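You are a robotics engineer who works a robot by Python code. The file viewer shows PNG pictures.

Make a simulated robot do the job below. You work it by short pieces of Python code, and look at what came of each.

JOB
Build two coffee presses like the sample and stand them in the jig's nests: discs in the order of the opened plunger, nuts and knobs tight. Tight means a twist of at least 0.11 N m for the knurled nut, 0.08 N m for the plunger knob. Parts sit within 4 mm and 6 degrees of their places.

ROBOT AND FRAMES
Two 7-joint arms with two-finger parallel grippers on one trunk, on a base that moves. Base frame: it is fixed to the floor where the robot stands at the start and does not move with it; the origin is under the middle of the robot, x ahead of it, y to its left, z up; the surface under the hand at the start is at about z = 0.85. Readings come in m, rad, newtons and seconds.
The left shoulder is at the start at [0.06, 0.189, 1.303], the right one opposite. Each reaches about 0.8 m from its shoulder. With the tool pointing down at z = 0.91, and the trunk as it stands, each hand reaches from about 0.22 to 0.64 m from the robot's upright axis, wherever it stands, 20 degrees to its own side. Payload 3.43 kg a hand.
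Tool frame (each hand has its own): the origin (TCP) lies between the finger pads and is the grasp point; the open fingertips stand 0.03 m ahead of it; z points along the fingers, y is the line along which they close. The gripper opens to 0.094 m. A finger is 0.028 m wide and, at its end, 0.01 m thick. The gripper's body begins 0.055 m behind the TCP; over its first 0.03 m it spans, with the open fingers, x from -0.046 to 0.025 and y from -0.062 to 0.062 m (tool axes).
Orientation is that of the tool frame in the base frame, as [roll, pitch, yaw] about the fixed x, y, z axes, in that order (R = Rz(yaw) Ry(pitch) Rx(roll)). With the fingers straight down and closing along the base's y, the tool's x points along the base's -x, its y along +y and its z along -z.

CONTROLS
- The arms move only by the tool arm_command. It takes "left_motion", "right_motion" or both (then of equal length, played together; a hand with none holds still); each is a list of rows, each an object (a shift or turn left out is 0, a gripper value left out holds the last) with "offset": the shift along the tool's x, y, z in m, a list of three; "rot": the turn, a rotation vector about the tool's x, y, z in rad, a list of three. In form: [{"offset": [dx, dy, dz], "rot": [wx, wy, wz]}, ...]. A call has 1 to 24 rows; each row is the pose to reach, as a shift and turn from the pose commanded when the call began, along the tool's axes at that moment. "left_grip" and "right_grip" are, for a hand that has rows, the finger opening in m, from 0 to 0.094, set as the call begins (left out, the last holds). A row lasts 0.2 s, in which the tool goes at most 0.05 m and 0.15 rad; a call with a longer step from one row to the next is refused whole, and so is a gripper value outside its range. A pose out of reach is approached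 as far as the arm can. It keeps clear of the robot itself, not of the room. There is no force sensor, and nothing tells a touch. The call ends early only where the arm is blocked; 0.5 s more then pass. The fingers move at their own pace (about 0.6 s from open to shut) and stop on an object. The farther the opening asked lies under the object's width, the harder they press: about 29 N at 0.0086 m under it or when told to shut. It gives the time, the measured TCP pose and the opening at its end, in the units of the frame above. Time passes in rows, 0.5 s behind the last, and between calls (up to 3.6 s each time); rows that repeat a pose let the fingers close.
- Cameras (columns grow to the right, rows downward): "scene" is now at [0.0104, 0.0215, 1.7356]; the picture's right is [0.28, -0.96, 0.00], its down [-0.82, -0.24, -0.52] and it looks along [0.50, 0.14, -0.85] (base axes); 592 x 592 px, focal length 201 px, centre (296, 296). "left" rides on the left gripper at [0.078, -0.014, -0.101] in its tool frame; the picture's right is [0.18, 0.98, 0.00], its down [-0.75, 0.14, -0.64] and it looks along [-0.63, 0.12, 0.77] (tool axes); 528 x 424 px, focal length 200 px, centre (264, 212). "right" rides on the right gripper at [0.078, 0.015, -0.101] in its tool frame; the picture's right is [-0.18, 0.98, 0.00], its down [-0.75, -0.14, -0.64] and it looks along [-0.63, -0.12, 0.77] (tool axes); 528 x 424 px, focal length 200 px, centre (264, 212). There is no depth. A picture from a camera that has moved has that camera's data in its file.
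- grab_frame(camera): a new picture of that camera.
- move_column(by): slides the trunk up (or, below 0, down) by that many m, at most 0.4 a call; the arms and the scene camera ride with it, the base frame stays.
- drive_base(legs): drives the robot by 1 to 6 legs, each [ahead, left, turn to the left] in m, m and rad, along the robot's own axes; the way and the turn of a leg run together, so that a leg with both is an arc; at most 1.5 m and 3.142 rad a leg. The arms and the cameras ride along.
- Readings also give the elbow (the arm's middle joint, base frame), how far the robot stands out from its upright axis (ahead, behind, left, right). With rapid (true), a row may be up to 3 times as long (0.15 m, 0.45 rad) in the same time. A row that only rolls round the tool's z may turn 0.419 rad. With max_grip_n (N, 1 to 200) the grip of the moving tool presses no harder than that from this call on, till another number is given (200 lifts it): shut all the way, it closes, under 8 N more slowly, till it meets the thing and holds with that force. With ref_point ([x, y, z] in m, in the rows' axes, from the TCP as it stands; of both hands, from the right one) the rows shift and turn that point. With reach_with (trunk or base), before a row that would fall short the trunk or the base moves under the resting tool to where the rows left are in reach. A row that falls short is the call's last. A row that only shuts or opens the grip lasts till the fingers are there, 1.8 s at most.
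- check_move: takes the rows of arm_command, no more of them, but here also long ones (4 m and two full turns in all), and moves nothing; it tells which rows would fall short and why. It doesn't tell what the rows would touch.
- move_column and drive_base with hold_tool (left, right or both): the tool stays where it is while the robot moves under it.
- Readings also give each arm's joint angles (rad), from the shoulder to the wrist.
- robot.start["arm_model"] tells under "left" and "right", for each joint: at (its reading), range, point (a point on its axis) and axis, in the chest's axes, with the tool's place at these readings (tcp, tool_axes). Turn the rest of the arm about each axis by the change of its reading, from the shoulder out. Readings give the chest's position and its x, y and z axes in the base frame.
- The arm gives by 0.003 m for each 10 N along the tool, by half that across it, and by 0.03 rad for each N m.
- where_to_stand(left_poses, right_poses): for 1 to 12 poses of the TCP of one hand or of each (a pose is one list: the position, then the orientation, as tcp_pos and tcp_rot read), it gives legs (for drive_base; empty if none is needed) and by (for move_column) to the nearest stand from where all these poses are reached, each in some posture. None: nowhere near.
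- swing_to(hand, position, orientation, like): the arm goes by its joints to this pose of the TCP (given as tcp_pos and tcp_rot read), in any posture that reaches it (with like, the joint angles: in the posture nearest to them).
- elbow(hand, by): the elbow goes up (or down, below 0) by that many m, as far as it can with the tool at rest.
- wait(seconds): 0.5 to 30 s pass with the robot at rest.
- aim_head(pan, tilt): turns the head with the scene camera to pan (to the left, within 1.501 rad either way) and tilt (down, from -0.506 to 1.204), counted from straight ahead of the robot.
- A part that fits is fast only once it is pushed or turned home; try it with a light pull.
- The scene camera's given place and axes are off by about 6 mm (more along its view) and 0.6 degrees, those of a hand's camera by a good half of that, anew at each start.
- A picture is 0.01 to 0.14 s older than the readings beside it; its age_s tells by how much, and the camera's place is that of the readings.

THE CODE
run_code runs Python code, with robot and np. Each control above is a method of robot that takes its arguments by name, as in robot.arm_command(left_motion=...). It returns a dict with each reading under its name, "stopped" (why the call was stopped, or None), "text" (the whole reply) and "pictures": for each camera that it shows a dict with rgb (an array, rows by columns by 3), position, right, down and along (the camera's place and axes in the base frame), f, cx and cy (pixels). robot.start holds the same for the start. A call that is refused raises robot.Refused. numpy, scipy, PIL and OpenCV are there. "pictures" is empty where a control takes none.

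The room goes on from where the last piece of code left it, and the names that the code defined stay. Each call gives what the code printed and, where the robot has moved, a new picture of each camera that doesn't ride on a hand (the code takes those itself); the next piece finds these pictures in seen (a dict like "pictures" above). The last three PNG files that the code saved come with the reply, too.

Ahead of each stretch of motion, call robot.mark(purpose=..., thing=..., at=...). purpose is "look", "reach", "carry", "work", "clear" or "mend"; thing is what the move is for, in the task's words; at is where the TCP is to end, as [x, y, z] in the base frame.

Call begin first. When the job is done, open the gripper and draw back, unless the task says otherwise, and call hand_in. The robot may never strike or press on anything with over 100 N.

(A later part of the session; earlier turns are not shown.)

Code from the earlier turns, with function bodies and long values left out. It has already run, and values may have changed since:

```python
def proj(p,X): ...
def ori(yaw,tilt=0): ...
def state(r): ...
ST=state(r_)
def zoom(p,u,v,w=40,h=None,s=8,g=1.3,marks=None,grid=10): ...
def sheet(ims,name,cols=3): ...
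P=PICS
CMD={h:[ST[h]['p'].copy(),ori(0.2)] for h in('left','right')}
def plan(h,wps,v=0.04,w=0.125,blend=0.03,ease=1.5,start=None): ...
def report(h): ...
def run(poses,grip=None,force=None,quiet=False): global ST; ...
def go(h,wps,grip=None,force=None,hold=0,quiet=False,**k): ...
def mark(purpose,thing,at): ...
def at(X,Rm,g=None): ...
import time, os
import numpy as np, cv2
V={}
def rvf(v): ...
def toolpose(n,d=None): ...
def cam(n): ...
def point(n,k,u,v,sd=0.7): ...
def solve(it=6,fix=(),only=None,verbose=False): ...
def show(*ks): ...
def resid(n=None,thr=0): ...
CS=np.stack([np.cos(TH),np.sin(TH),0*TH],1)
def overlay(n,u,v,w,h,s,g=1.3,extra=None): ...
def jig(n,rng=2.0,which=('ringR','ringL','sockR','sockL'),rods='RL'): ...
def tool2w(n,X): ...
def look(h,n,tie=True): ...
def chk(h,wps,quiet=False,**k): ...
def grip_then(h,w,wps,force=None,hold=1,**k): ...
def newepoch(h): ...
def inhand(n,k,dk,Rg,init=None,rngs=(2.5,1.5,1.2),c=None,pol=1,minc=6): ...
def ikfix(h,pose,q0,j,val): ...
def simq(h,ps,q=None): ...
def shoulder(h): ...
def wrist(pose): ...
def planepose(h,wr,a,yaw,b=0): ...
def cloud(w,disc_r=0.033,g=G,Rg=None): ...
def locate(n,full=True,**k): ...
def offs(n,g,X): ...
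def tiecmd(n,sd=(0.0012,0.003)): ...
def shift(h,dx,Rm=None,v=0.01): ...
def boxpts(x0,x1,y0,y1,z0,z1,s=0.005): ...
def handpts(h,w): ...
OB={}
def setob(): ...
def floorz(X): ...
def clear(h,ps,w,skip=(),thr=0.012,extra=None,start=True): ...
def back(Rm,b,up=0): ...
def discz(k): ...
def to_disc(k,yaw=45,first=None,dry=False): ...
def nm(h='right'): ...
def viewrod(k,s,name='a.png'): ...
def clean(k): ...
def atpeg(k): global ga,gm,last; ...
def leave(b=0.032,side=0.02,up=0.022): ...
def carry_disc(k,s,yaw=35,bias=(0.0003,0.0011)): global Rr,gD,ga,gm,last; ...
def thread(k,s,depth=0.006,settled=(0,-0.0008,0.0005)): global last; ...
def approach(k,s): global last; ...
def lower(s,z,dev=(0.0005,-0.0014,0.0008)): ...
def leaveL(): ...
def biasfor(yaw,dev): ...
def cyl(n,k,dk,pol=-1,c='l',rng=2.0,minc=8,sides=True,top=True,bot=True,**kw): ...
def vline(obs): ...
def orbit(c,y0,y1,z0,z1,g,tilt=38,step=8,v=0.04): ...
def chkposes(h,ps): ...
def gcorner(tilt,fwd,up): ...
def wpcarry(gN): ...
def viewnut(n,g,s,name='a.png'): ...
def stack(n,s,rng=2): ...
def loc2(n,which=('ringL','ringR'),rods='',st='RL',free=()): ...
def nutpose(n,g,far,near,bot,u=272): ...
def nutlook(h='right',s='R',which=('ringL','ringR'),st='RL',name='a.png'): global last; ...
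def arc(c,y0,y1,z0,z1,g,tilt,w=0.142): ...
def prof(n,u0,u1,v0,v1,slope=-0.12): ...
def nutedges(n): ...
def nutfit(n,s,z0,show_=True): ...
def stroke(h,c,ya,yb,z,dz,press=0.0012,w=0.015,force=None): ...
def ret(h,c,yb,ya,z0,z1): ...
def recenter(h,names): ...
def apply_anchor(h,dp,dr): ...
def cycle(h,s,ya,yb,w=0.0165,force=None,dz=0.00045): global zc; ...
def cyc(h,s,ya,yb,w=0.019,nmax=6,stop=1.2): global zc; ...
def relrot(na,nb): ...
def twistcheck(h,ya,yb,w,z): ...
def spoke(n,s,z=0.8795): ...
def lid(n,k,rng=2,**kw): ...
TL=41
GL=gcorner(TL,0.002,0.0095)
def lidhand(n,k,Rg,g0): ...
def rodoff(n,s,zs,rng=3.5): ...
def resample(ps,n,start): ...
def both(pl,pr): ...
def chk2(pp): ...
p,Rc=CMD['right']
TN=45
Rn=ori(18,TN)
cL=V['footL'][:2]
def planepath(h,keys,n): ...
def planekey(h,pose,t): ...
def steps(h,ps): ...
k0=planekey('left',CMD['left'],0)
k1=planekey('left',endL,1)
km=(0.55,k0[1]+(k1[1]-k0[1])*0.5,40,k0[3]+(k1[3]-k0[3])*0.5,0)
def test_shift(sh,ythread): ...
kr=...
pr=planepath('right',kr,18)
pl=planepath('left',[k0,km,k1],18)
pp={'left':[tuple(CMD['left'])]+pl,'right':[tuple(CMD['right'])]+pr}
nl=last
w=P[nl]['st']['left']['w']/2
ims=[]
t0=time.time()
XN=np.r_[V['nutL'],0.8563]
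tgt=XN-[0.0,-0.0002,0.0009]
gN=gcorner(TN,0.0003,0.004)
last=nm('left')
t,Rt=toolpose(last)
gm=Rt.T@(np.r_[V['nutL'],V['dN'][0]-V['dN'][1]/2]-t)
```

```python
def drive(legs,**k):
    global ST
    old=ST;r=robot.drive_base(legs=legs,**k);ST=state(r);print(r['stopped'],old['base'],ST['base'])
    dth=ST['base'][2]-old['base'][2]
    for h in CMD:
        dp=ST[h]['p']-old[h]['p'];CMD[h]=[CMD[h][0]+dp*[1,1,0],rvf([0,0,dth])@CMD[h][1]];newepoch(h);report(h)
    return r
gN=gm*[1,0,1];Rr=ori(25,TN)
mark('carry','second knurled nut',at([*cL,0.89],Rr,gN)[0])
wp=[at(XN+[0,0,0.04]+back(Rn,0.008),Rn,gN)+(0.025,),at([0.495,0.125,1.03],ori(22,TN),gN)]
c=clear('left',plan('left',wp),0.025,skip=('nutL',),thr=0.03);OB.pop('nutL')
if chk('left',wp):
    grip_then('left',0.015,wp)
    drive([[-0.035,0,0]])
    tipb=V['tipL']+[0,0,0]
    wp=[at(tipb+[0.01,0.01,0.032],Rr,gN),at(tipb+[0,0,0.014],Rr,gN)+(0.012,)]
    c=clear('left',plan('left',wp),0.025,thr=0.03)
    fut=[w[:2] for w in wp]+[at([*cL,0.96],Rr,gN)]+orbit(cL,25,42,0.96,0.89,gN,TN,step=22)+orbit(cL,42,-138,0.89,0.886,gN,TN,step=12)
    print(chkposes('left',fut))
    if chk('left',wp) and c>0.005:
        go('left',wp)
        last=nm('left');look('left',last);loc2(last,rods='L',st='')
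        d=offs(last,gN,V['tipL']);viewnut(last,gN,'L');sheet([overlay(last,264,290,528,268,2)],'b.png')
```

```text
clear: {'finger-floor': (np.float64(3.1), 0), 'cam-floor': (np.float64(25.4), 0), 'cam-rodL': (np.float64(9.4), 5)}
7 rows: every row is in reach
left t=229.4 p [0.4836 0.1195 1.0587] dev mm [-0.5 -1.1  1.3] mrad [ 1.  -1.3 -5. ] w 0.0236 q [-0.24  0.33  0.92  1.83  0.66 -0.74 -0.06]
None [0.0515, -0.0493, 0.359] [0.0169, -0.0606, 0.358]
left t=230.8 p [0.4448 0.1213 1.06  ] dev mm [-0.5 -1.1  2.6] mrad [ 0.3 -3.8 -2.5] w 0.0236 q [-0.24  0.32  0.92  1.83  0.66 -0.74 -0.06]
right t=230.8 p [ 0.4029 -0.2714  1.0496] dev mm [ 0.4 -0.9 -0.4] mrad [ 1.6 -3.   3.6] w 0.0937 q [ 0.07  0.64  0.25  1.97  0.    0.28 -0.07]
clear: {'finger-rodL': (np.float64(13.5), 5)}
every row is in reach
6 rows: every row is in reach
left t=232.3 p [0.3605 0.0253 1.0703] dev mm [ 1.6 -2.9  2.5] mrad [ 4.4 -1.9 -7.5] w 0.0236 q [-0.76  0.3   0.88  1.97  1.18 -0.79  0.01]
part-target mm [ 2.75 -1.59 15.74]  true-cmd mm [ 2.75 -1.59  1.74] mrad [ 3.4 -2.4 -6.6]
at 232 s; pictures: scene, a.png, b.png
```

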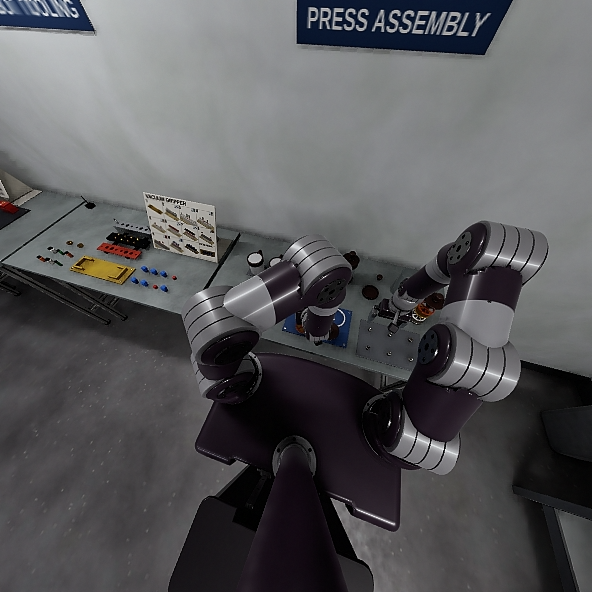

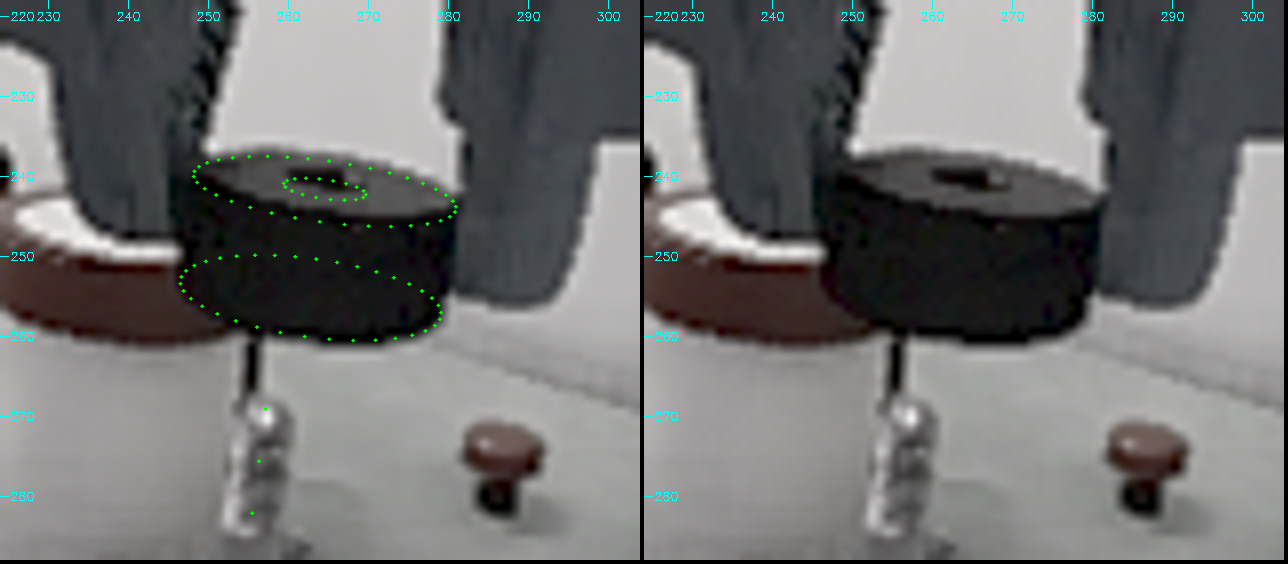

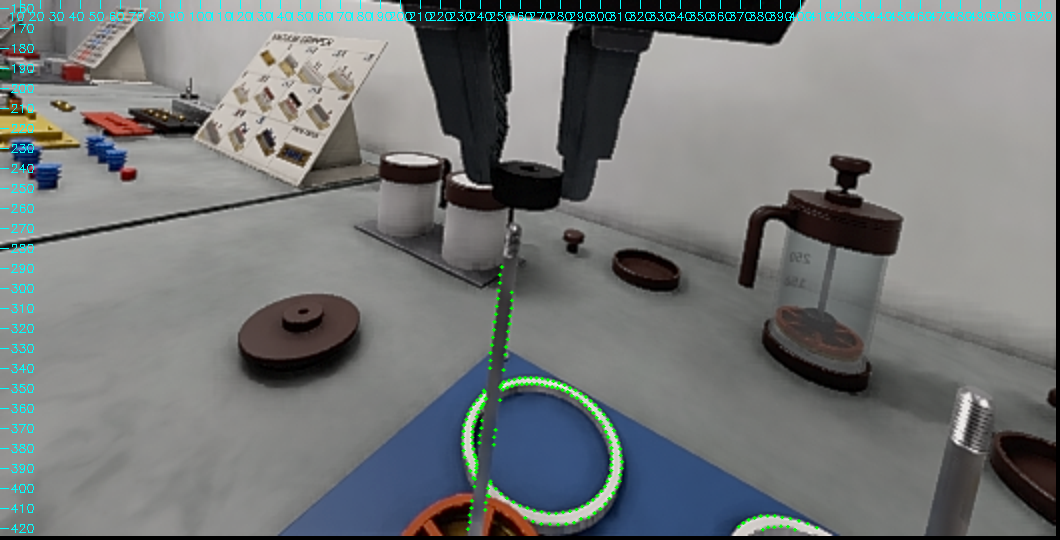

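```python
loc2(last,rods='LR',st='');d=offs(last,gN,V['tipL'])
go('left',[shift('left',[-d[0]+0.0004,-d[1]-0.0003,0.0085-d[2]],v=0.006)])
last=nm('left');look('left',last);loc2(last,rods='LR',st='');d=offs(last,gN,V['tipL']);viewnut(last,gN,'L','b.png')
if np.hypot(*d[:2])<0.0018:
    go('left',[shift('left',[-d[0],-d[1],0.0065-d[2]],v=0.003),shift('left',[-d[0],-d[1],-0.003-d[2]],v=0.004)],ease=0.5,blend=0)
    last=nm('left');look('left',last);loc2(last,rods='R',st='');d=offs(last,gN,V['tipL']);viewnut(last,gN,'L')
```

```text
part-target mm [ 2.37 -1.91 16.09]  true-cmd mm [ 2.37 -1.91  2.09] mrad [ 4.1 -2.6 -5.9]
left t=233.2 p [0.3601 0.0275 1.0626] dev mm [ 3.2 -2.2  2.4] mrad [ 4.4 -1.9 -7.5] w 0.0236 q [-0.76  0.31  0.9   1.96  1.16 -0.8   0.04]
part-target mm [0.95 0.27 7.96]  true-cmd mm [ 2.92 -1.34  1.55] mrad [ 3.2 -1.8 -5.8]
left t=234.4 p [0.3602 0.0274 1.0518] dev mm [ 4.2 -2.1  2.5] mrad [ 4.4 -1.9 -7.5] w 0.0236 q [-0.76  0.34  0.92  1.93  1.14 -0.81  0.06]
part-target mm [ 0.48 -0.78 -2.51]  true-cmd mm [ 3.4  -2.13  2.05] mrad [ 4.4 -1.4 -4.5]
at 234 s; pictures: scene, b.png, a.png
```

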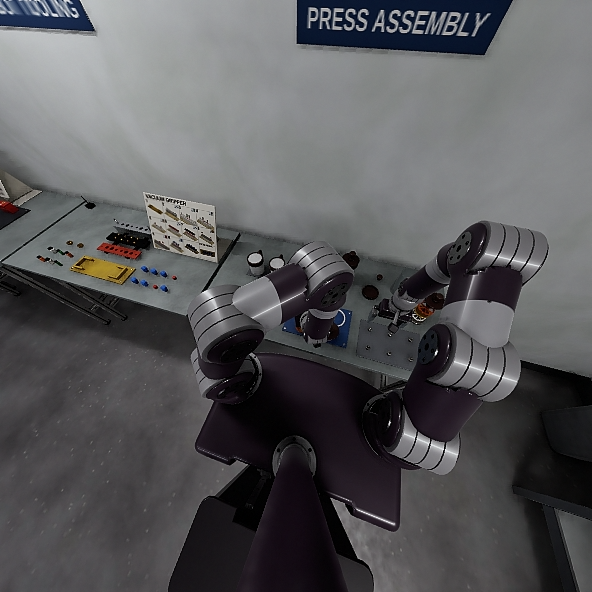

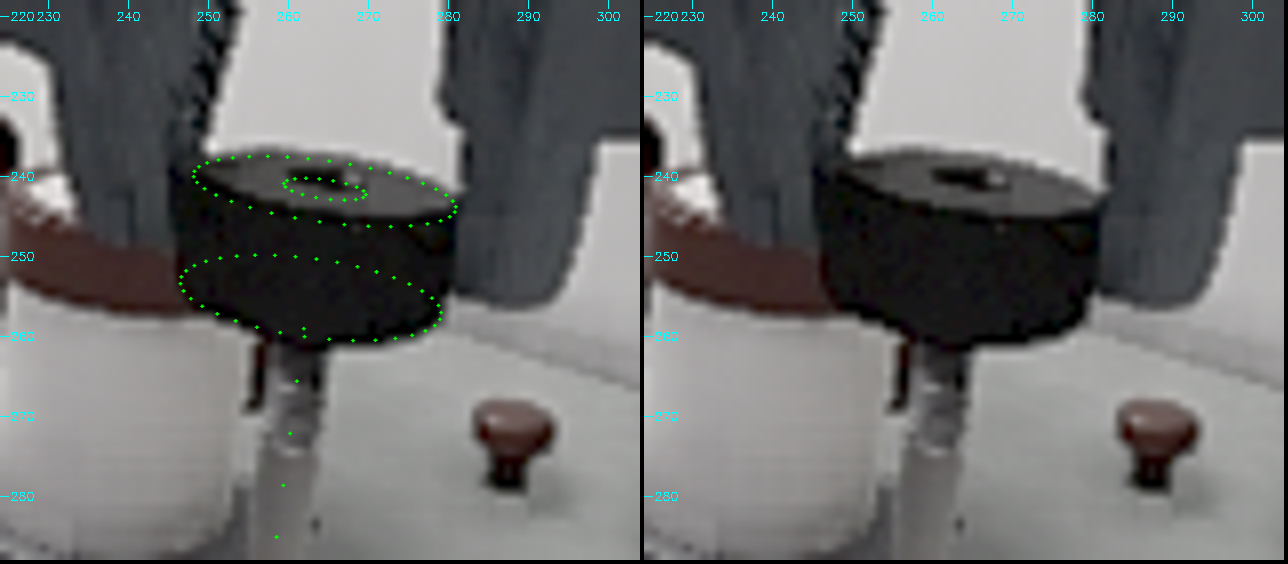

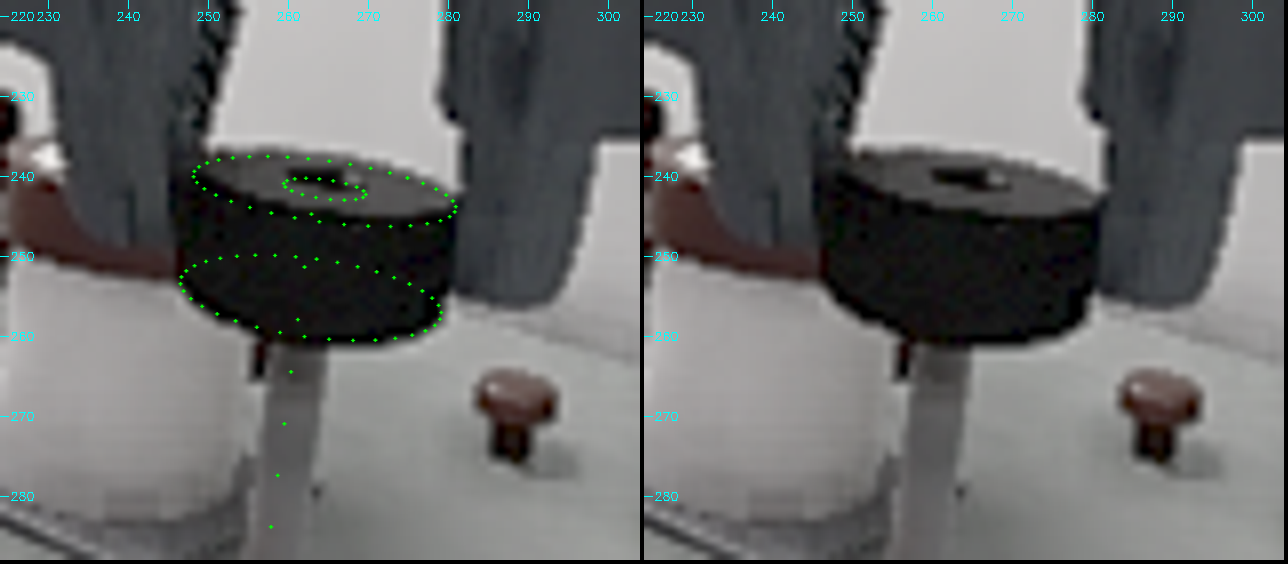

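```python
apply_anchor('left',np.array([0.0028,-0.0017,0.0010]),np.array([0.0025,-0.001,-0.0035]))
cc=V['footL'][:2].copy();YA,YB=42,-138
wp=[at([*cc,1.005],Rr,gN)+(0.015,)]+orbit(cc,25,YA,1.005,0.905,gN,TN,step=4)+[at([*cc,0.896],ori(YA,TN),gN)+(0.008,),at([*cc,0.8885],ori(YA,TN),gN)+(0.0035,)]
wp=[w if len(w)>2 else w+(0.028,) for w in wp]
clear('left',plan('left',wp,blend=0.005),0.025,thr=0.03,skip=('stackL','sockL'))
def nutlook(h='right',s='R',which=('ringL','ringR'),st='RL',name='a.png'):
    global last
    last=nm(h);look(h,last);loc2(last,which=which,st=st if h=='right' else 'L')
    d=offs(last,gN,np.r_[V['foot'+s][:2],V['dS'][0]+0.005]);viewnut(last,gN,s,name);return d
if chk('left',wp,blend=0.005):
    mark('work','second knurled nut',at([*cc,0.886],ori(YB,TN),gN)[0])
    go('left',wp,blend=0.005)
    nutlook('left','L');nutfit(last,'L',0.896)
    sheet([overlay(last,264,290,528,268,2)],'b.png');sheet([overlay(last+'n',260,270,110,90,6,1.8)],'c.png')
    print(chkposes('left',arc(cc,YA,YB,0.888,0.888,gN,TN)))
```

```text
clear: {'finger-rodL': (np.float64(9.2), 0), 'body-rodL': (np.float64(15.4), 4), 'body-rodR': (np.float64(24.7), 6), 'finger-floor': (np.float64(25.8), 9), 'finger-lidR': (np.float64(29.0), 9), 'body-lidR': (np.float64(29.2), 9)}
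10 rows: every row is in reach
left t=236.5 p [0.3605 0.0246 0.9188] dev mm [-0.1 -0.4  2.9] mrad [2.3 1.3 4.1] w 0.0236 q [-0.8   0.91  0.87  1.46  1.44 -0.79  0.13]
part-target mm [0.63 0.13 4.86]  true-cmd mm [0.63 0.13 1.21] mrad [ 1.7 -0.1  2.7]
L64 nut top 895.76  disc top 879.23  gap 6.53 mm xy-rod [0.9 0.4]
every row is in reach
at 237 s; pictures: scene, a.png, b.png, c.png
```

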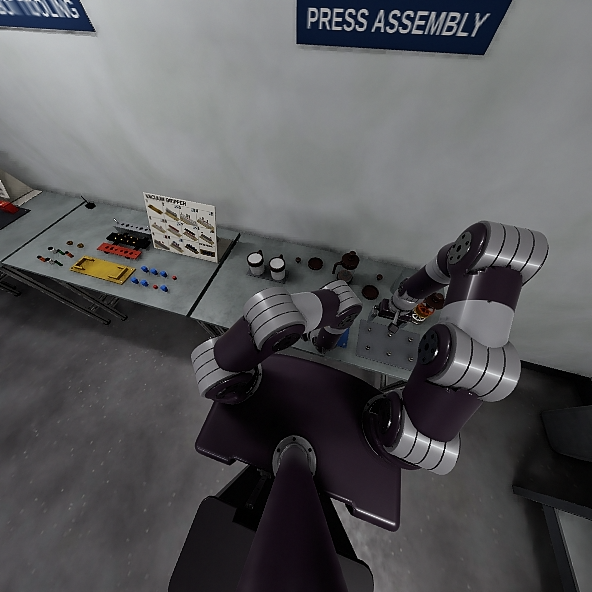

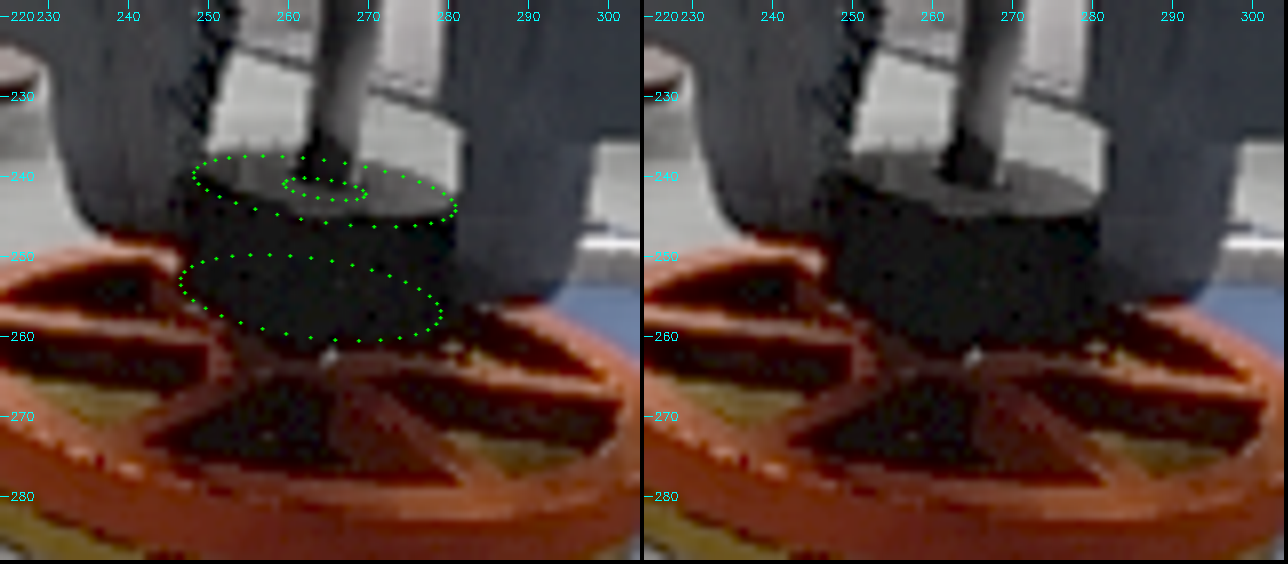

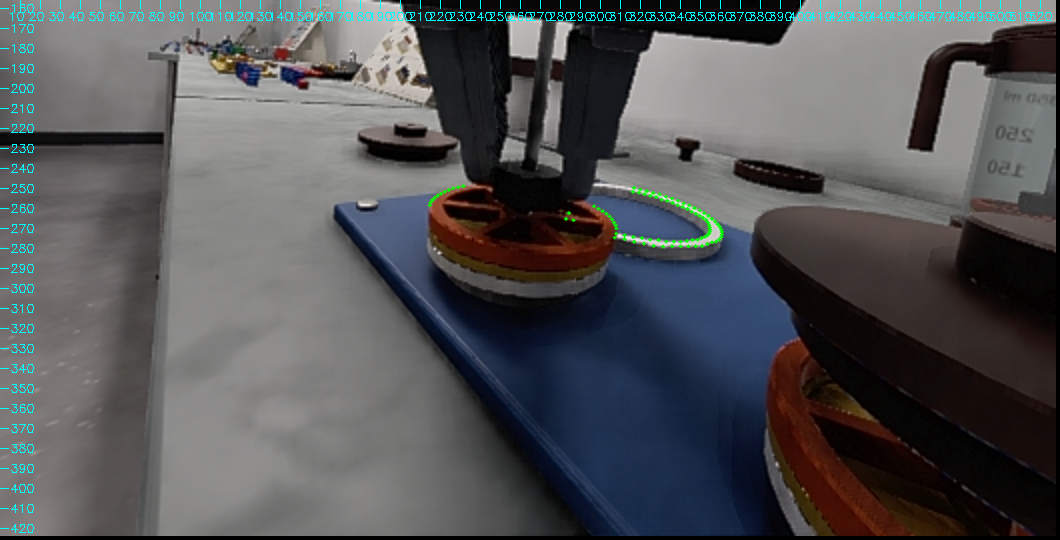

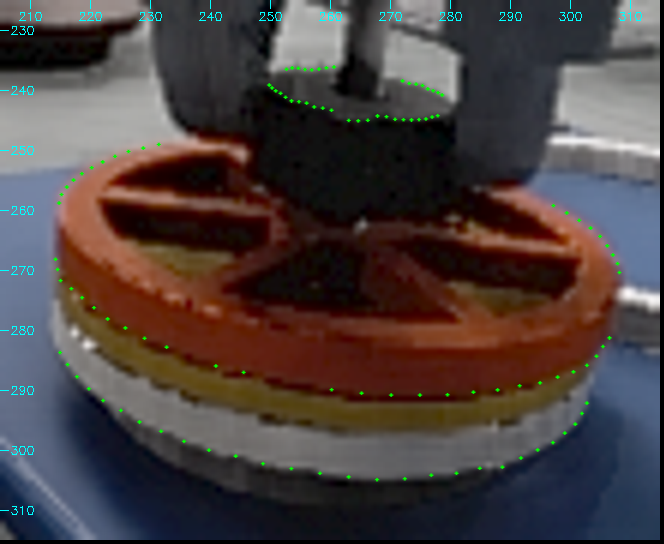

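```python
clear('left',arc(cc,YA,YB,0.885,0.885,gN,TN),0.036,thr=0.03,skip=('stackL','sockL'))
cc=V['footL'][:2]-[0.0003,0.0001]
ps=arc(cc,YA,YB,0.8878,0.8872,gN,TN);run({'left':ps})
n=nm('left');look('left',n);loc2(n,st='L');offs(n,gN,np.r_[V['footL'][:2],V['dS'][0]+0.005]);nutfit(n,'L',0.895)
gN=gcorner(TN,0.0,0.0035);zc=0.8893
ret('left',cc,YB,YA,zc,zc);nutlook('left','L');x=nutfit(last,'L',0.895);hist=[6.53,round((x[3]-x[2]-0.01)*1e3,2)]
cyc('left','L',YA,YB,w=0.0165,nmax=1)
sheet([overlay(n,264,290,528,268,2)],'b.png')
```

```text
clear: {'finger-floor': (np.float64(22.3), 0), 'finger-rodL': (np.float64(14.8), 5), 'finger-lidR': (np.float64(24.9), 0), 'body-rodR': (np.float64(26.7), 0), 'body-rodL': (np.float64(15.1), 16), 'body-lidR': (np.float64(25.7), 0), 'finger-ringL': (np.float64(22.3), 15)}
left t=241.5 p [0.3777 0.0419 0.9172] dev mm [-0.2  1.2  2.6] mrad [ 1.4  7.5 -0.1] w 0.0236 q [ 0.02  1.26  0.39  1.14 -2.59 -1.07  0.26]
part-target mm [-0.1   0.4   4.56]  true-cmd mm [0.2  0.5  2.21] mrad [2.3 6.6 2.1]
L65 nut top 895.54  disc top 879.50  gap 6.05 mm xy-rod [-0.3 -0.1]
left t=247.3 p [0.3602 0.0264 0.9185] dev mm [-0.5  1.2  1.6] mrad [0.3 3.5 6.1] w 0.0356 q [-0.8   0.91  0.86  1.47  1.43 -0.79  0.14]
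part-target mm [0.1  1.17 5.27]  true-cmd mm [0.4  1.27 0.82] mrad [-0.2  1.9  5.2]
L66 nut top 895.16  disc top 879.30  gap 5.86 mm xy-rod [-0.3  0.4]
left t=252.8 p [0.3775 0.0414 0.9185] dev mm [-0.1  1.   2.4] mrad [-1.9  0.4  0.1] w 0.0235 q [ 0.02  1.26  0.39  1.16 -2.58 -1.06  0.25]
    part-target mm [1.19 0.48 4.55]  true-cmd mm [1.49 0.58 0.52] mrad [-0.9 -1.3  5. ]
    L67 nut top 894.34  disc top 879.11  gap 5.23 mm xy-rod [0.9 0.9]
[6.53, 5.86, 5.23] 0.88888
at 259 s; pictures: scene, a.png, b.png
```

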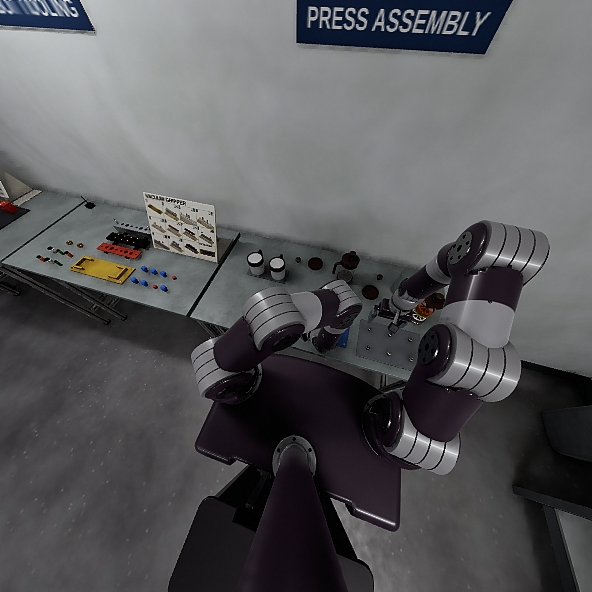

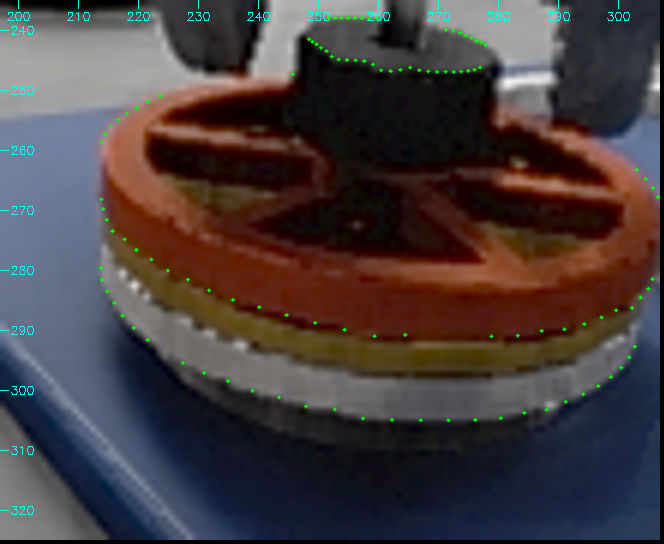

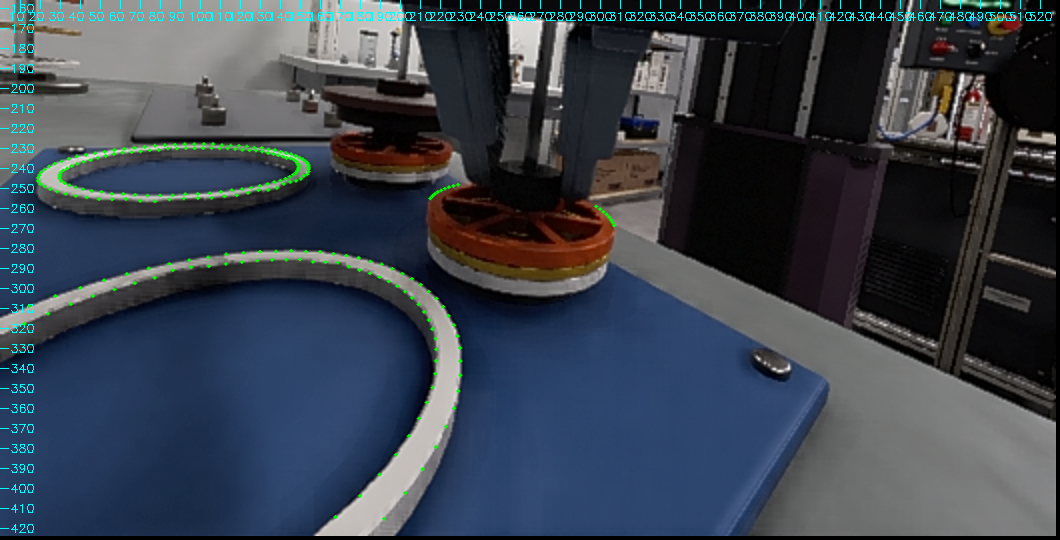

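```python
cc=V['footL'][:2]-[0.0006,0.0005]
cyc('left','L',YA,YB,w=0.018,nmax=6,stop=3.0)
print({n:float(spoke(n,'L')) for n in P if n[0]=='L' and n[1:].isdigit() and int(n[1:])>=64})
```

```text
left t=264.2 p [0.378  0.0415 0.9184] dev mm [0.7 1.5 2.7] mrad [2.7 1.9 4.7] w 0.0233 q [ 0.02  1.25  0.4   1.15 -2.58 -1.06  0.26]
    part-target mm [ 1.1  -0.51  3.3 ]  true-cmd mm [ 1.7  -0.01 -0.31] mrad [-1.3 -3.4  5.4]
    L68 nut top 893.90  disc top 879.06  gap 4.84 mm xy-rod [0.8 0.9]
left t=275.0 p [0.3785 0.0408 0.9168] dev mm [1.2 0.8 1.5] mrad [-1.1  3.9 -0.9] w 0.0238 q [ 0.02  1.26  0.38  1.16 -2.58 -1.06  0.25]
    part-target mm [-0.17 -0.06  3.75]  true-cmd mm [0.43 0.44 0.56] mrad [-0.5 -0.3  2.1]
    L69 nut top 893.67  disc top 879.35  gap 4.32 mm xy-rod [-0.3  0.2]
left t=286.3 p [0.3782 0.0413 0.9171] dev mm [1.  1.3 2.3] mrad [ 0.6 -1.3  1.4] w 0.0239 q [ 0.02  1.26  0.38  1.17 -2.58 -1.06  0.25]
    part-target mm [0.47 0.17 2.42]  true-cmd mm [ 1.07  0.67 -0.35] mrad [ 0.4 -2.8  6.3]
    L70 nut top 893.03  disc top 879.21  gap 3.82 mm xy-rod [0.6 0.6]
left t=297.6 p [0.377  0.041  0.9154] dev mm [-0.3  1.   1. ] mrad [1.6 0.9 1.1] w 0.0241 q [ 0.02  1.25  0.39  1.15 -2.58 -1.06  0.26]
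    part-target mm [-0.32 -0.92  3.45]  true-cmd mm [ 0.28 -0.42  1.09] mrad [ 0.5 -3.2  1.8]
    L71 nut top 892.71  disc top 879.29  gap 3.42 mm xy-rod [-0.2  0.2]
left t=308.6 p [0.3792 0.0407 0.9161] dev mm [1.9 0.7 2.1] mrad [ 1.3  3.4 -0.3] w 0.0239 q [ 0.01  1.26  0.38  1.16 -2.58 -1.06  0.26]
    part-target mm [-0.19  0.23  1.52]  true-cmd mm [ 0.41  0.73 -0.41] mrad [ 1.9 -2.6 -1.2]
    L72 nut top 892.28  disc top 879.34  gap 2.95 mm xy-rod [-0.4  0.1]
[6.53, 5.86, 5.23, 4.84, 4.32, 3.82, 3.42, 2.95] 0.8867800000000001
{'L64': 17.2, 'L65': 15.7, 'L66': 14.0, 'L67': 15.7, 'L68': 16.2, 'L69': 14.6, 'L70': 15.6, 'L71': 15.5, 'L72': 12.2}
at 315 s; pictures: scene, a.png
```

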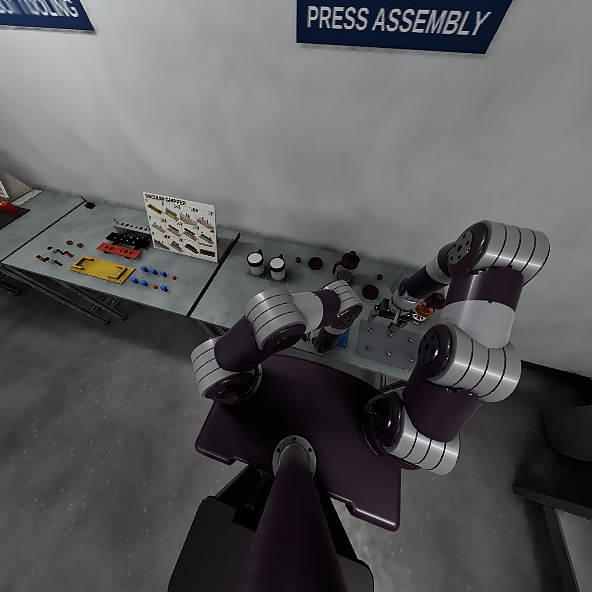

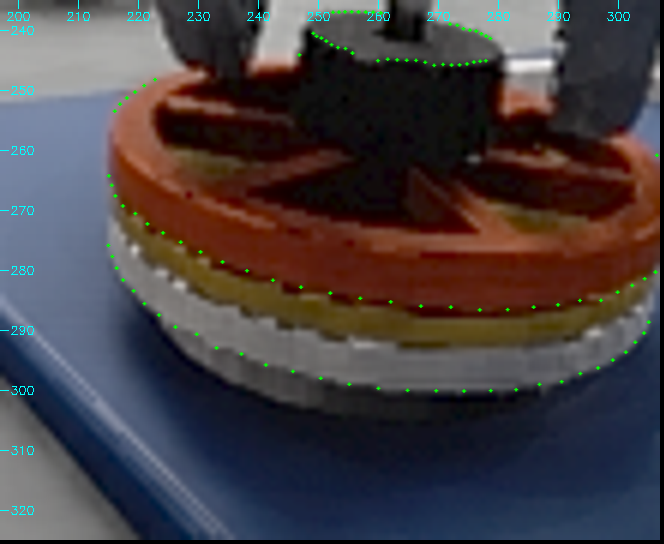

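```python
cyc('left','L',YA,YB,w=0.018,nmax=1,stop=3.0)
n0=last
ps=arc(cc,YA,YB,zc-0.0002,zc-0.0002,gN,TN)
run({'left':[tuple(CMD['left'])]+ps},{'left':0.0175})
n=nm('left');look('left',n);loc2(n,st='L');offs(n,gN,np.r_[V['footL'][:2],V['dS'][0]+0.005]);nutfit(n,'L',0.892)
print(spoke(n0,'L'),spoke(n,'L'))
sheet([overlay(n0+'n',260,270,110,90,6,1.8),overlay(n+'n',260,270,110,90,6,1.8)],'a.png')
```

```text
left t=320.1 p [0.378  0.0412 0.9137] dev mm [0.7 1.2 0.1] mrad [-1.2  5.1  2.4] w 0.024 q [ 0.02  1.27  0.37  1.16 -2.58 -1.06  0.25]
    part-target mm [-0.11 -0.28  1.85]  true-cmd mm [0.49 0.22 0.34] mrad [-2.3 -1.6  8. ]
    L73 nut top 891.55  disc top 879.19  gap 2.36 mm xy-rod [0.5 0.6]
[6.53, 5.86, 5.23, 4.84, 4.32, 3.82, 3.42, 2.95, 2.36] 0.8863600000000001
left t=331.0 p [0.3796 0.0415 0.9168] dev mm [2.3 1.5 3. ] mrad [ 0.4 -4.2  5.5] w 0.0236 q [ 0.02  1.25  0.39  1.16 -2.58 -1.05  0.25]
part-target mm [0.45 0.78 2.44]  true-cmd mm [1.05 1.28 1.13] mrad [ 1.2 -4.1  6.6]
L74 nut top 892.15  disc top 879.48  gap 2.67 mm xy-rod [-0.4 -0.2]
15.5 14.6
at 331 s; pictures: scene, a.png
```

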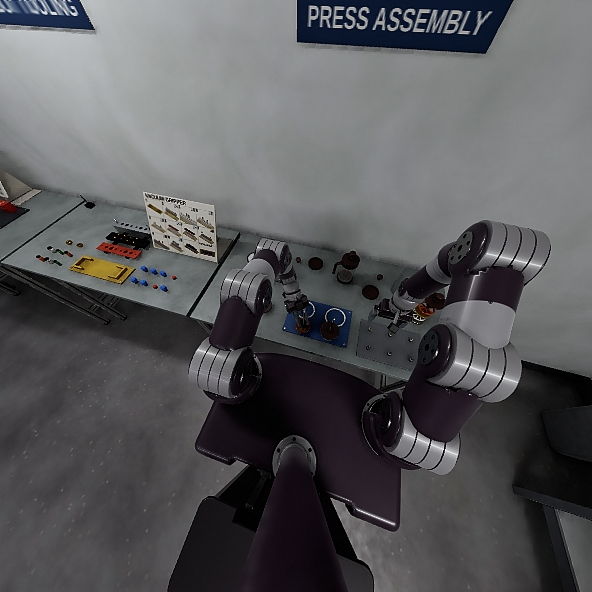

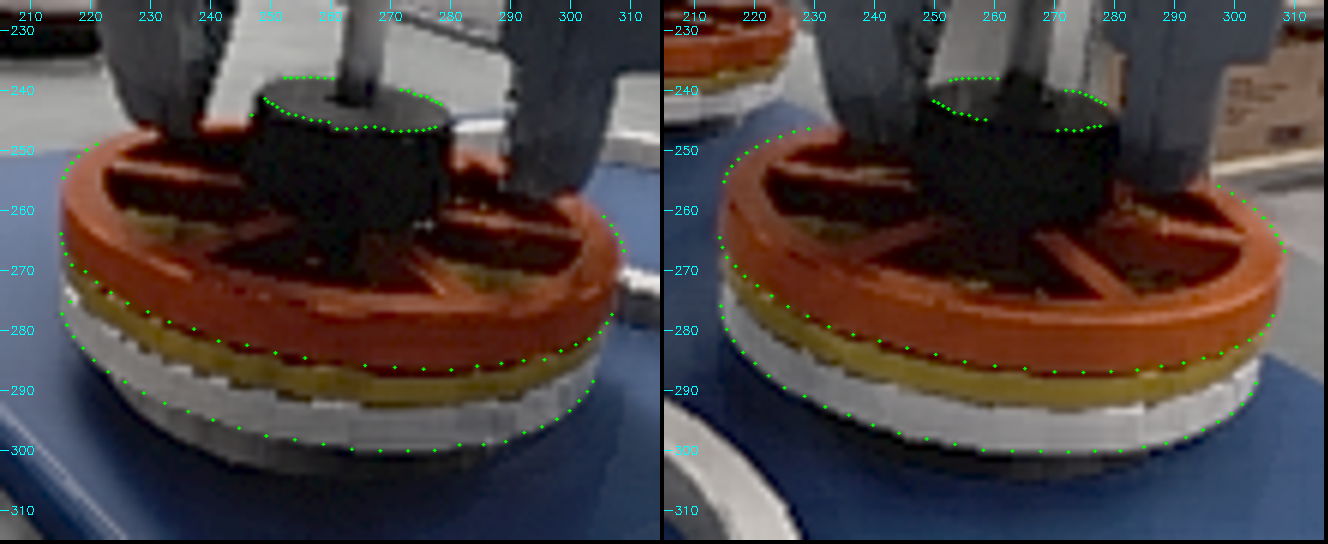

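```python
OB['nutL2']=(*V['footL'][:2],0.0125,0.893)
XL=np.r_[V['lid1'],V['dF'][0]-0.002];Rl=ori(-80,TL);dev=np.array([0.0005,0.0005,0.0005]);p,Rc=CMD['left']
wp=[(p+back(Rc,0.035,0.025),Rc,0.025),at([0.425,0.15,0.935],ori(-115,TL),GL),at(XL+[0,0,0.035]+back(Rl,0.005),Rl,GL),at(XL-dev,Rl,GL)+(0.012,)]
ps=plan('left',wp,blend=0.02);c=clear('left',ps,0.094,thr=0.025);c2=clear('left',ps[:3],0.05,thr=0.025);print(np.round(simq('left',ps)[-1],2))
Rr=ori(-60,TL)
wp2=[at(XL+[0,0,0.04],Rl,GL),at(V['tipL']+[0.01,0.11,0.05],Rr,GL),at(V['tipL']+[0,0,0.05],Rr,GL),at([*V['tipL'][:2],0.91],Rr,GL)]
if chk('left',wp+wp2) and min(c,c2)>0.002:
    mark('clear','second knurled nut',wp[0][0]);mark('reach','second lid',wp[-1][0])
    run({'left':[tuple(CMD['left'])]+ps},{'left':0.094})
    last=nm('left');look('left',last);lpk=last
    for rng in(3,1.5): jig(last,rng,which=('ringL',),rods='LR');lid(last,'lid1',rng);solve(4,only=['d_'+last])
    offs(last,GL,XL);resid(last,1.0)
    t,Rt=toolpose(lpk);gm=Rt.T@(XL-t);print(gm);la=lidhand(lpk,'hla2',Rl,gm)
    sheet([overlay(last,264,270,528,228,3)],'a.png')
```

```text
clear: {'finger-stackL': (np.float64(12.7), 0), 'body-rodL': (np.float64(16.2), 0), 'finger-lid1': (np.float64(4.7), 13), 'finger-floor': (np.float64(3.0), 13)}
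clear: {'finger-rodL': (np.float64(21.7), 1), 'finger-sockL': (np.float64(20.3), 0), 'finger-stackL': (np.float64(4.3), 0), 'finger-nutL2': (np.float64(12.5), 0), 'body-rodL': (np.float64(16.2), 0)}
[ 0.66  1.33  0.38  1.08 -2.32 -0.92  0.39  0.  ]
28 rows: every row is in reach
left t=335.6 p [0.4211 0.2598 0.8877] dev mm [ 0.8 -0.6  1.9] mrad [-0.6 -4.4  9.3] w 0.0938 q [ 0.65  1.32  0.39  1.09 -2.31 -0.91  0.38]
part-target mm [ 0.71 -0.58 -0.16]  true-cmd mm [ 1.21 -0.08  0.34] mrad [ 0.7 -2.6  5.8]
('L75', 'lid1fn', 'e') 15 rms 2.02 
('L75', 'lid1hn', 'e') 33 rms 1.51 
[ 0.0067 -0.0006  0.0236]
hla2 [ 6.3 -0.8 24.2 -4.1  0.8] +- [0.3 0.2 0.6 3.  3. ]
at 336 s; pictures: scene, a.png
```

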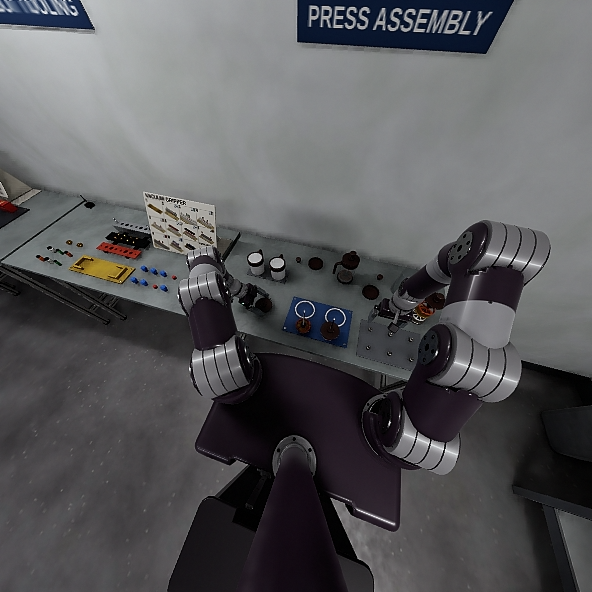

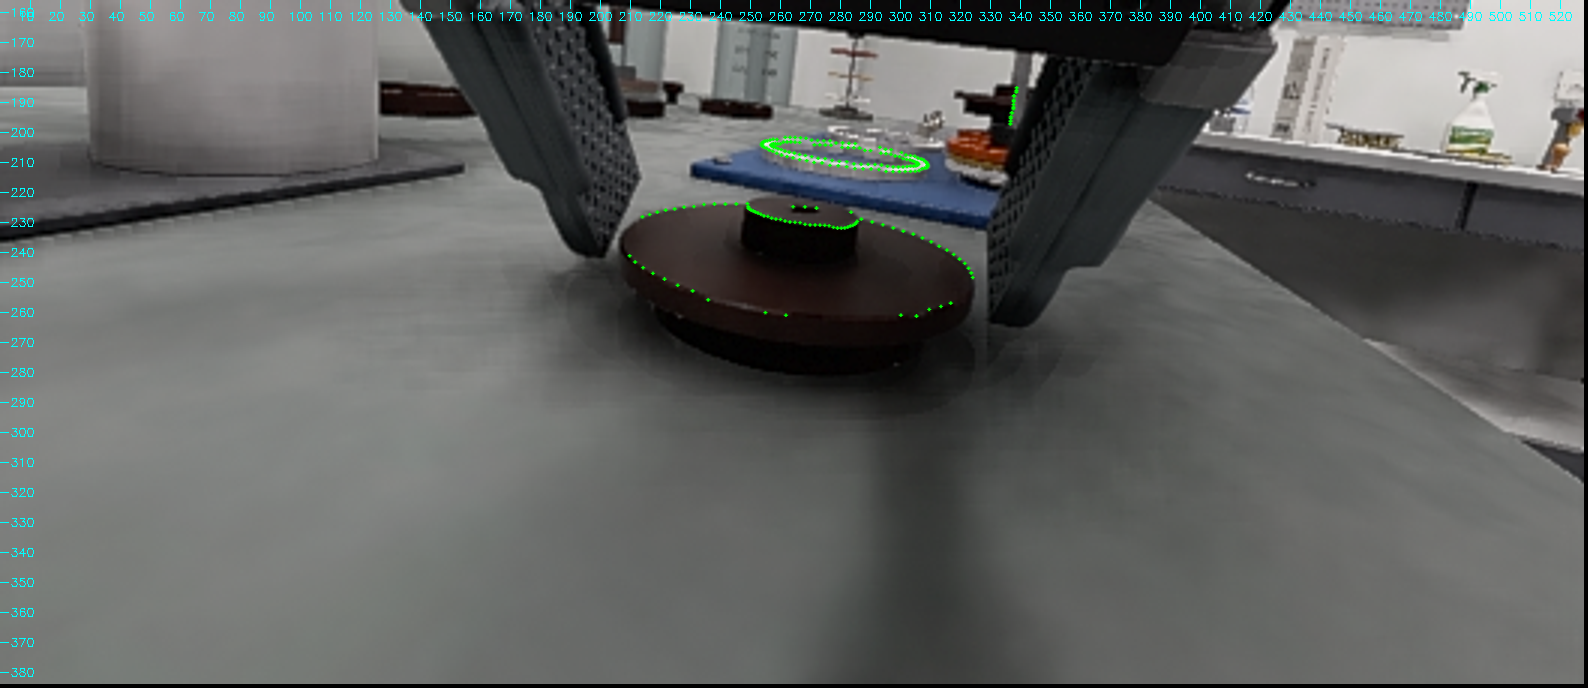

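```python
gD=np.array([0.0065,0,0.0239]);tipb=V['tipL']-[0.0008,0.0003,0]
wp=[at(XL+[0,0,0.035],Rl,gD)+(0.025,),at(tipb+[0.012,0.11,0.045],Rr,gD),at(tipb+[0,0,0.042],Rr,gD),at(tipb+[0,0,0.020],Rr,gD)+(0.012,)]
load=np.r_[gD+0.042*CS@Rl,gD+(0.034*CS-[0,0,0.0135])@Rl];OB.pop('lid1')
c=clear('left',plan('left',wp)[1:],0.082,extra=load,thr=0.025,start=False)
if chk('left',wp+[at([*V['tipL'][:2],0.91],Rr,gD)]) and c>0.004:
    mark('carry','second lid',at([*V['tipL'][:2],0.91],Rr,gD)[0])
    grip_then('left',0.073,wp)
    last=nm('left');look('left',last);loc2(last,rods='RL',st='')
    lb=lidhand(last,'hlb2',Rr,gD);print('delta',(lb-la)*1e3)
    rodoff(last,'L',[1.0,0.995,0.99,0.98,0.96])
    gE=gD+Rr.T@[0,0,-0.0133];d=offs(last,gE,V['tipL'])
    sheet([overlay(last+'h',266,255,140,100,6,2.2),overlay(lpk+'h',266,255,140,100,6,2.2)],'a.png');sheet([overlay(last,264,290,528,268,2)],'b.png')
```

```text
clear: {}
16 rows: every row is in reach
left t=339.0 p [0.3638 0.0417 1.0717] dev mm [ 0.4 -0.5  3. ] mrad [-2.4 -2.7 -0.3] w 0.0824 q [ 0.12  0.23  0.89  1.98 -1.21 -0.7   0.06]
hlb2 [ 5.9  0.3 23.7  0.9 -0.4] +- [0.4 0.1 0.6 3.  2.8]
delta [-0.3661  1.1033 -0.5437  5.0041 -1.2188]
L76 [(1.0, 0.21, 5.2, True), (0.995, -0.57, 6.6, True), (0.99, -0.01, 6.2, False), (0.98, 0.56, 4.6, False), (0.96, -0.12, 5.8, True)]
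part-target mm [-0.52 -0.76  8.71]  true-cmd mm [ 0.28 -0.46  2.01] mrad [-2.6 -3.   0.8]
at 339 s; pictures: scene, a.png, b.png
```

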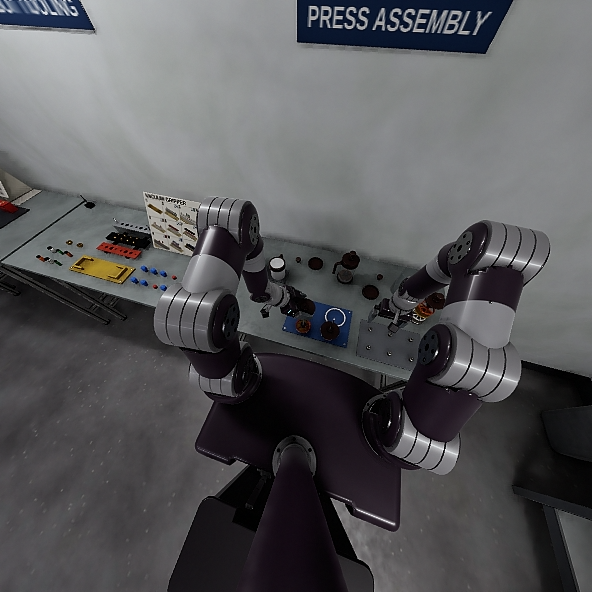

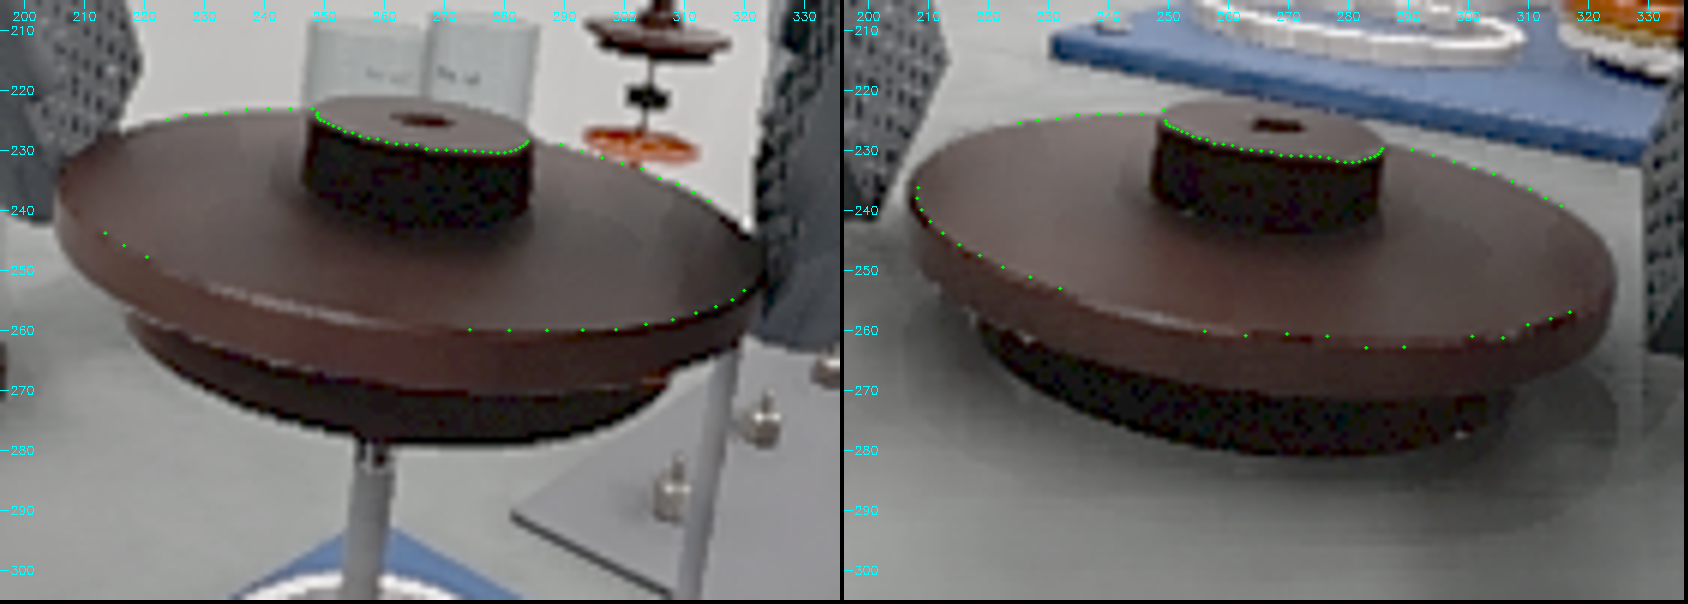

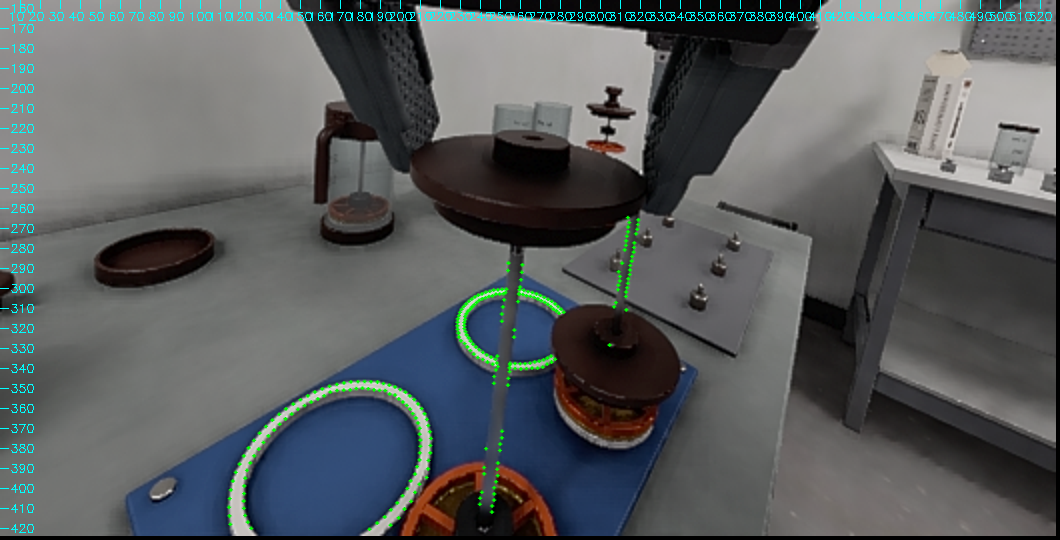

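```python
gD=np.array([0.0061,0.0003,0.0236]);gE=gD+Rr.T@[0,0,-0.0133];d=offs(last,gE,V['tipL'])
go('left',[shift('left',[-d[0],-d[1],0.0025-d[2]],v=0.005),shift('left',[-d[0],-d[1],-0.005-d[2]],v=0.004)],ease=0.5,blend=0)
last=nm('left');look('left',last);loc2(last,rods='R',st='');d=offs(last,gE,V['tipL'])
lc=lidhand(last,'hlc2',Rr,gD);print('delta',(lc-lb)*1e3)
if d[2]<-0.0045 and abs(lc[3]-lb[3])<0.015 and np.abs(lc[:3]-lb[:3]).max()<0.001:
    go('left',[shift('left',[-d[0]*0.5,-d[1]*0.5,-0.024],v=0.007)],ease=0.5)
    last=nm('left');look('left',last);loc2(last,rods='R',st='');d=offs(last,gE,V['tipL']);lidhand(last,'hlc2',Rr,gD)
sheet([overlay(last+'h',266,250,140,100,6,2.2)],'a.png')
```

```text
part-target mm [-0.21 -0.7   9.2 ]  true-cmd mm [ 0.28 -0.46  2.01] mrad [-2.6 -3.   0.8]
left t=340.5 p [0.3632 0.0418 1.0558] dev mm [-0.4 -1.1  1.3] mrad [-2.4 -2.7 -0.3] w 0.0824 q [ 0.12  0.27  0.93  1.93 -1.18 -0.72  0.02]
part-target mm [ 0.05 -0.39 -5.8 ]  true-cmd mm [ 0.33 -0.84  1.21] mrad [-2.1 -3.7  0.5]
hlc2 [ 5.8  0.1 23.7 -4.1  5.1] +- [0.4 0.1 0.6 3.2 3.1]
delta [-0.1457 -0.1499  0.0419 -5.0665  5.5565]
left t=341.7 p [0.3634 0.0423 1.0305] dev mm [-0.2 -0.7  0. ] mrad [-2.4 -2.7 -0.3] w 0.0824 q [ 0.12  0.34  0.98  1.85 -1.13 -0.74 -0.05]
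part-target mm [ -0.03  -0.35 -30.83]  true-cmd mm [ 0.28 -1.01  0.19] mrad [-1.8 -2.5  0.7]
hlc2 [ 6.1  0.1 23.3 -0.1  3. ] +- [0.4 0.1 0.6 2.9 3. ]
at 342 s; pictures: scene, a.png
```

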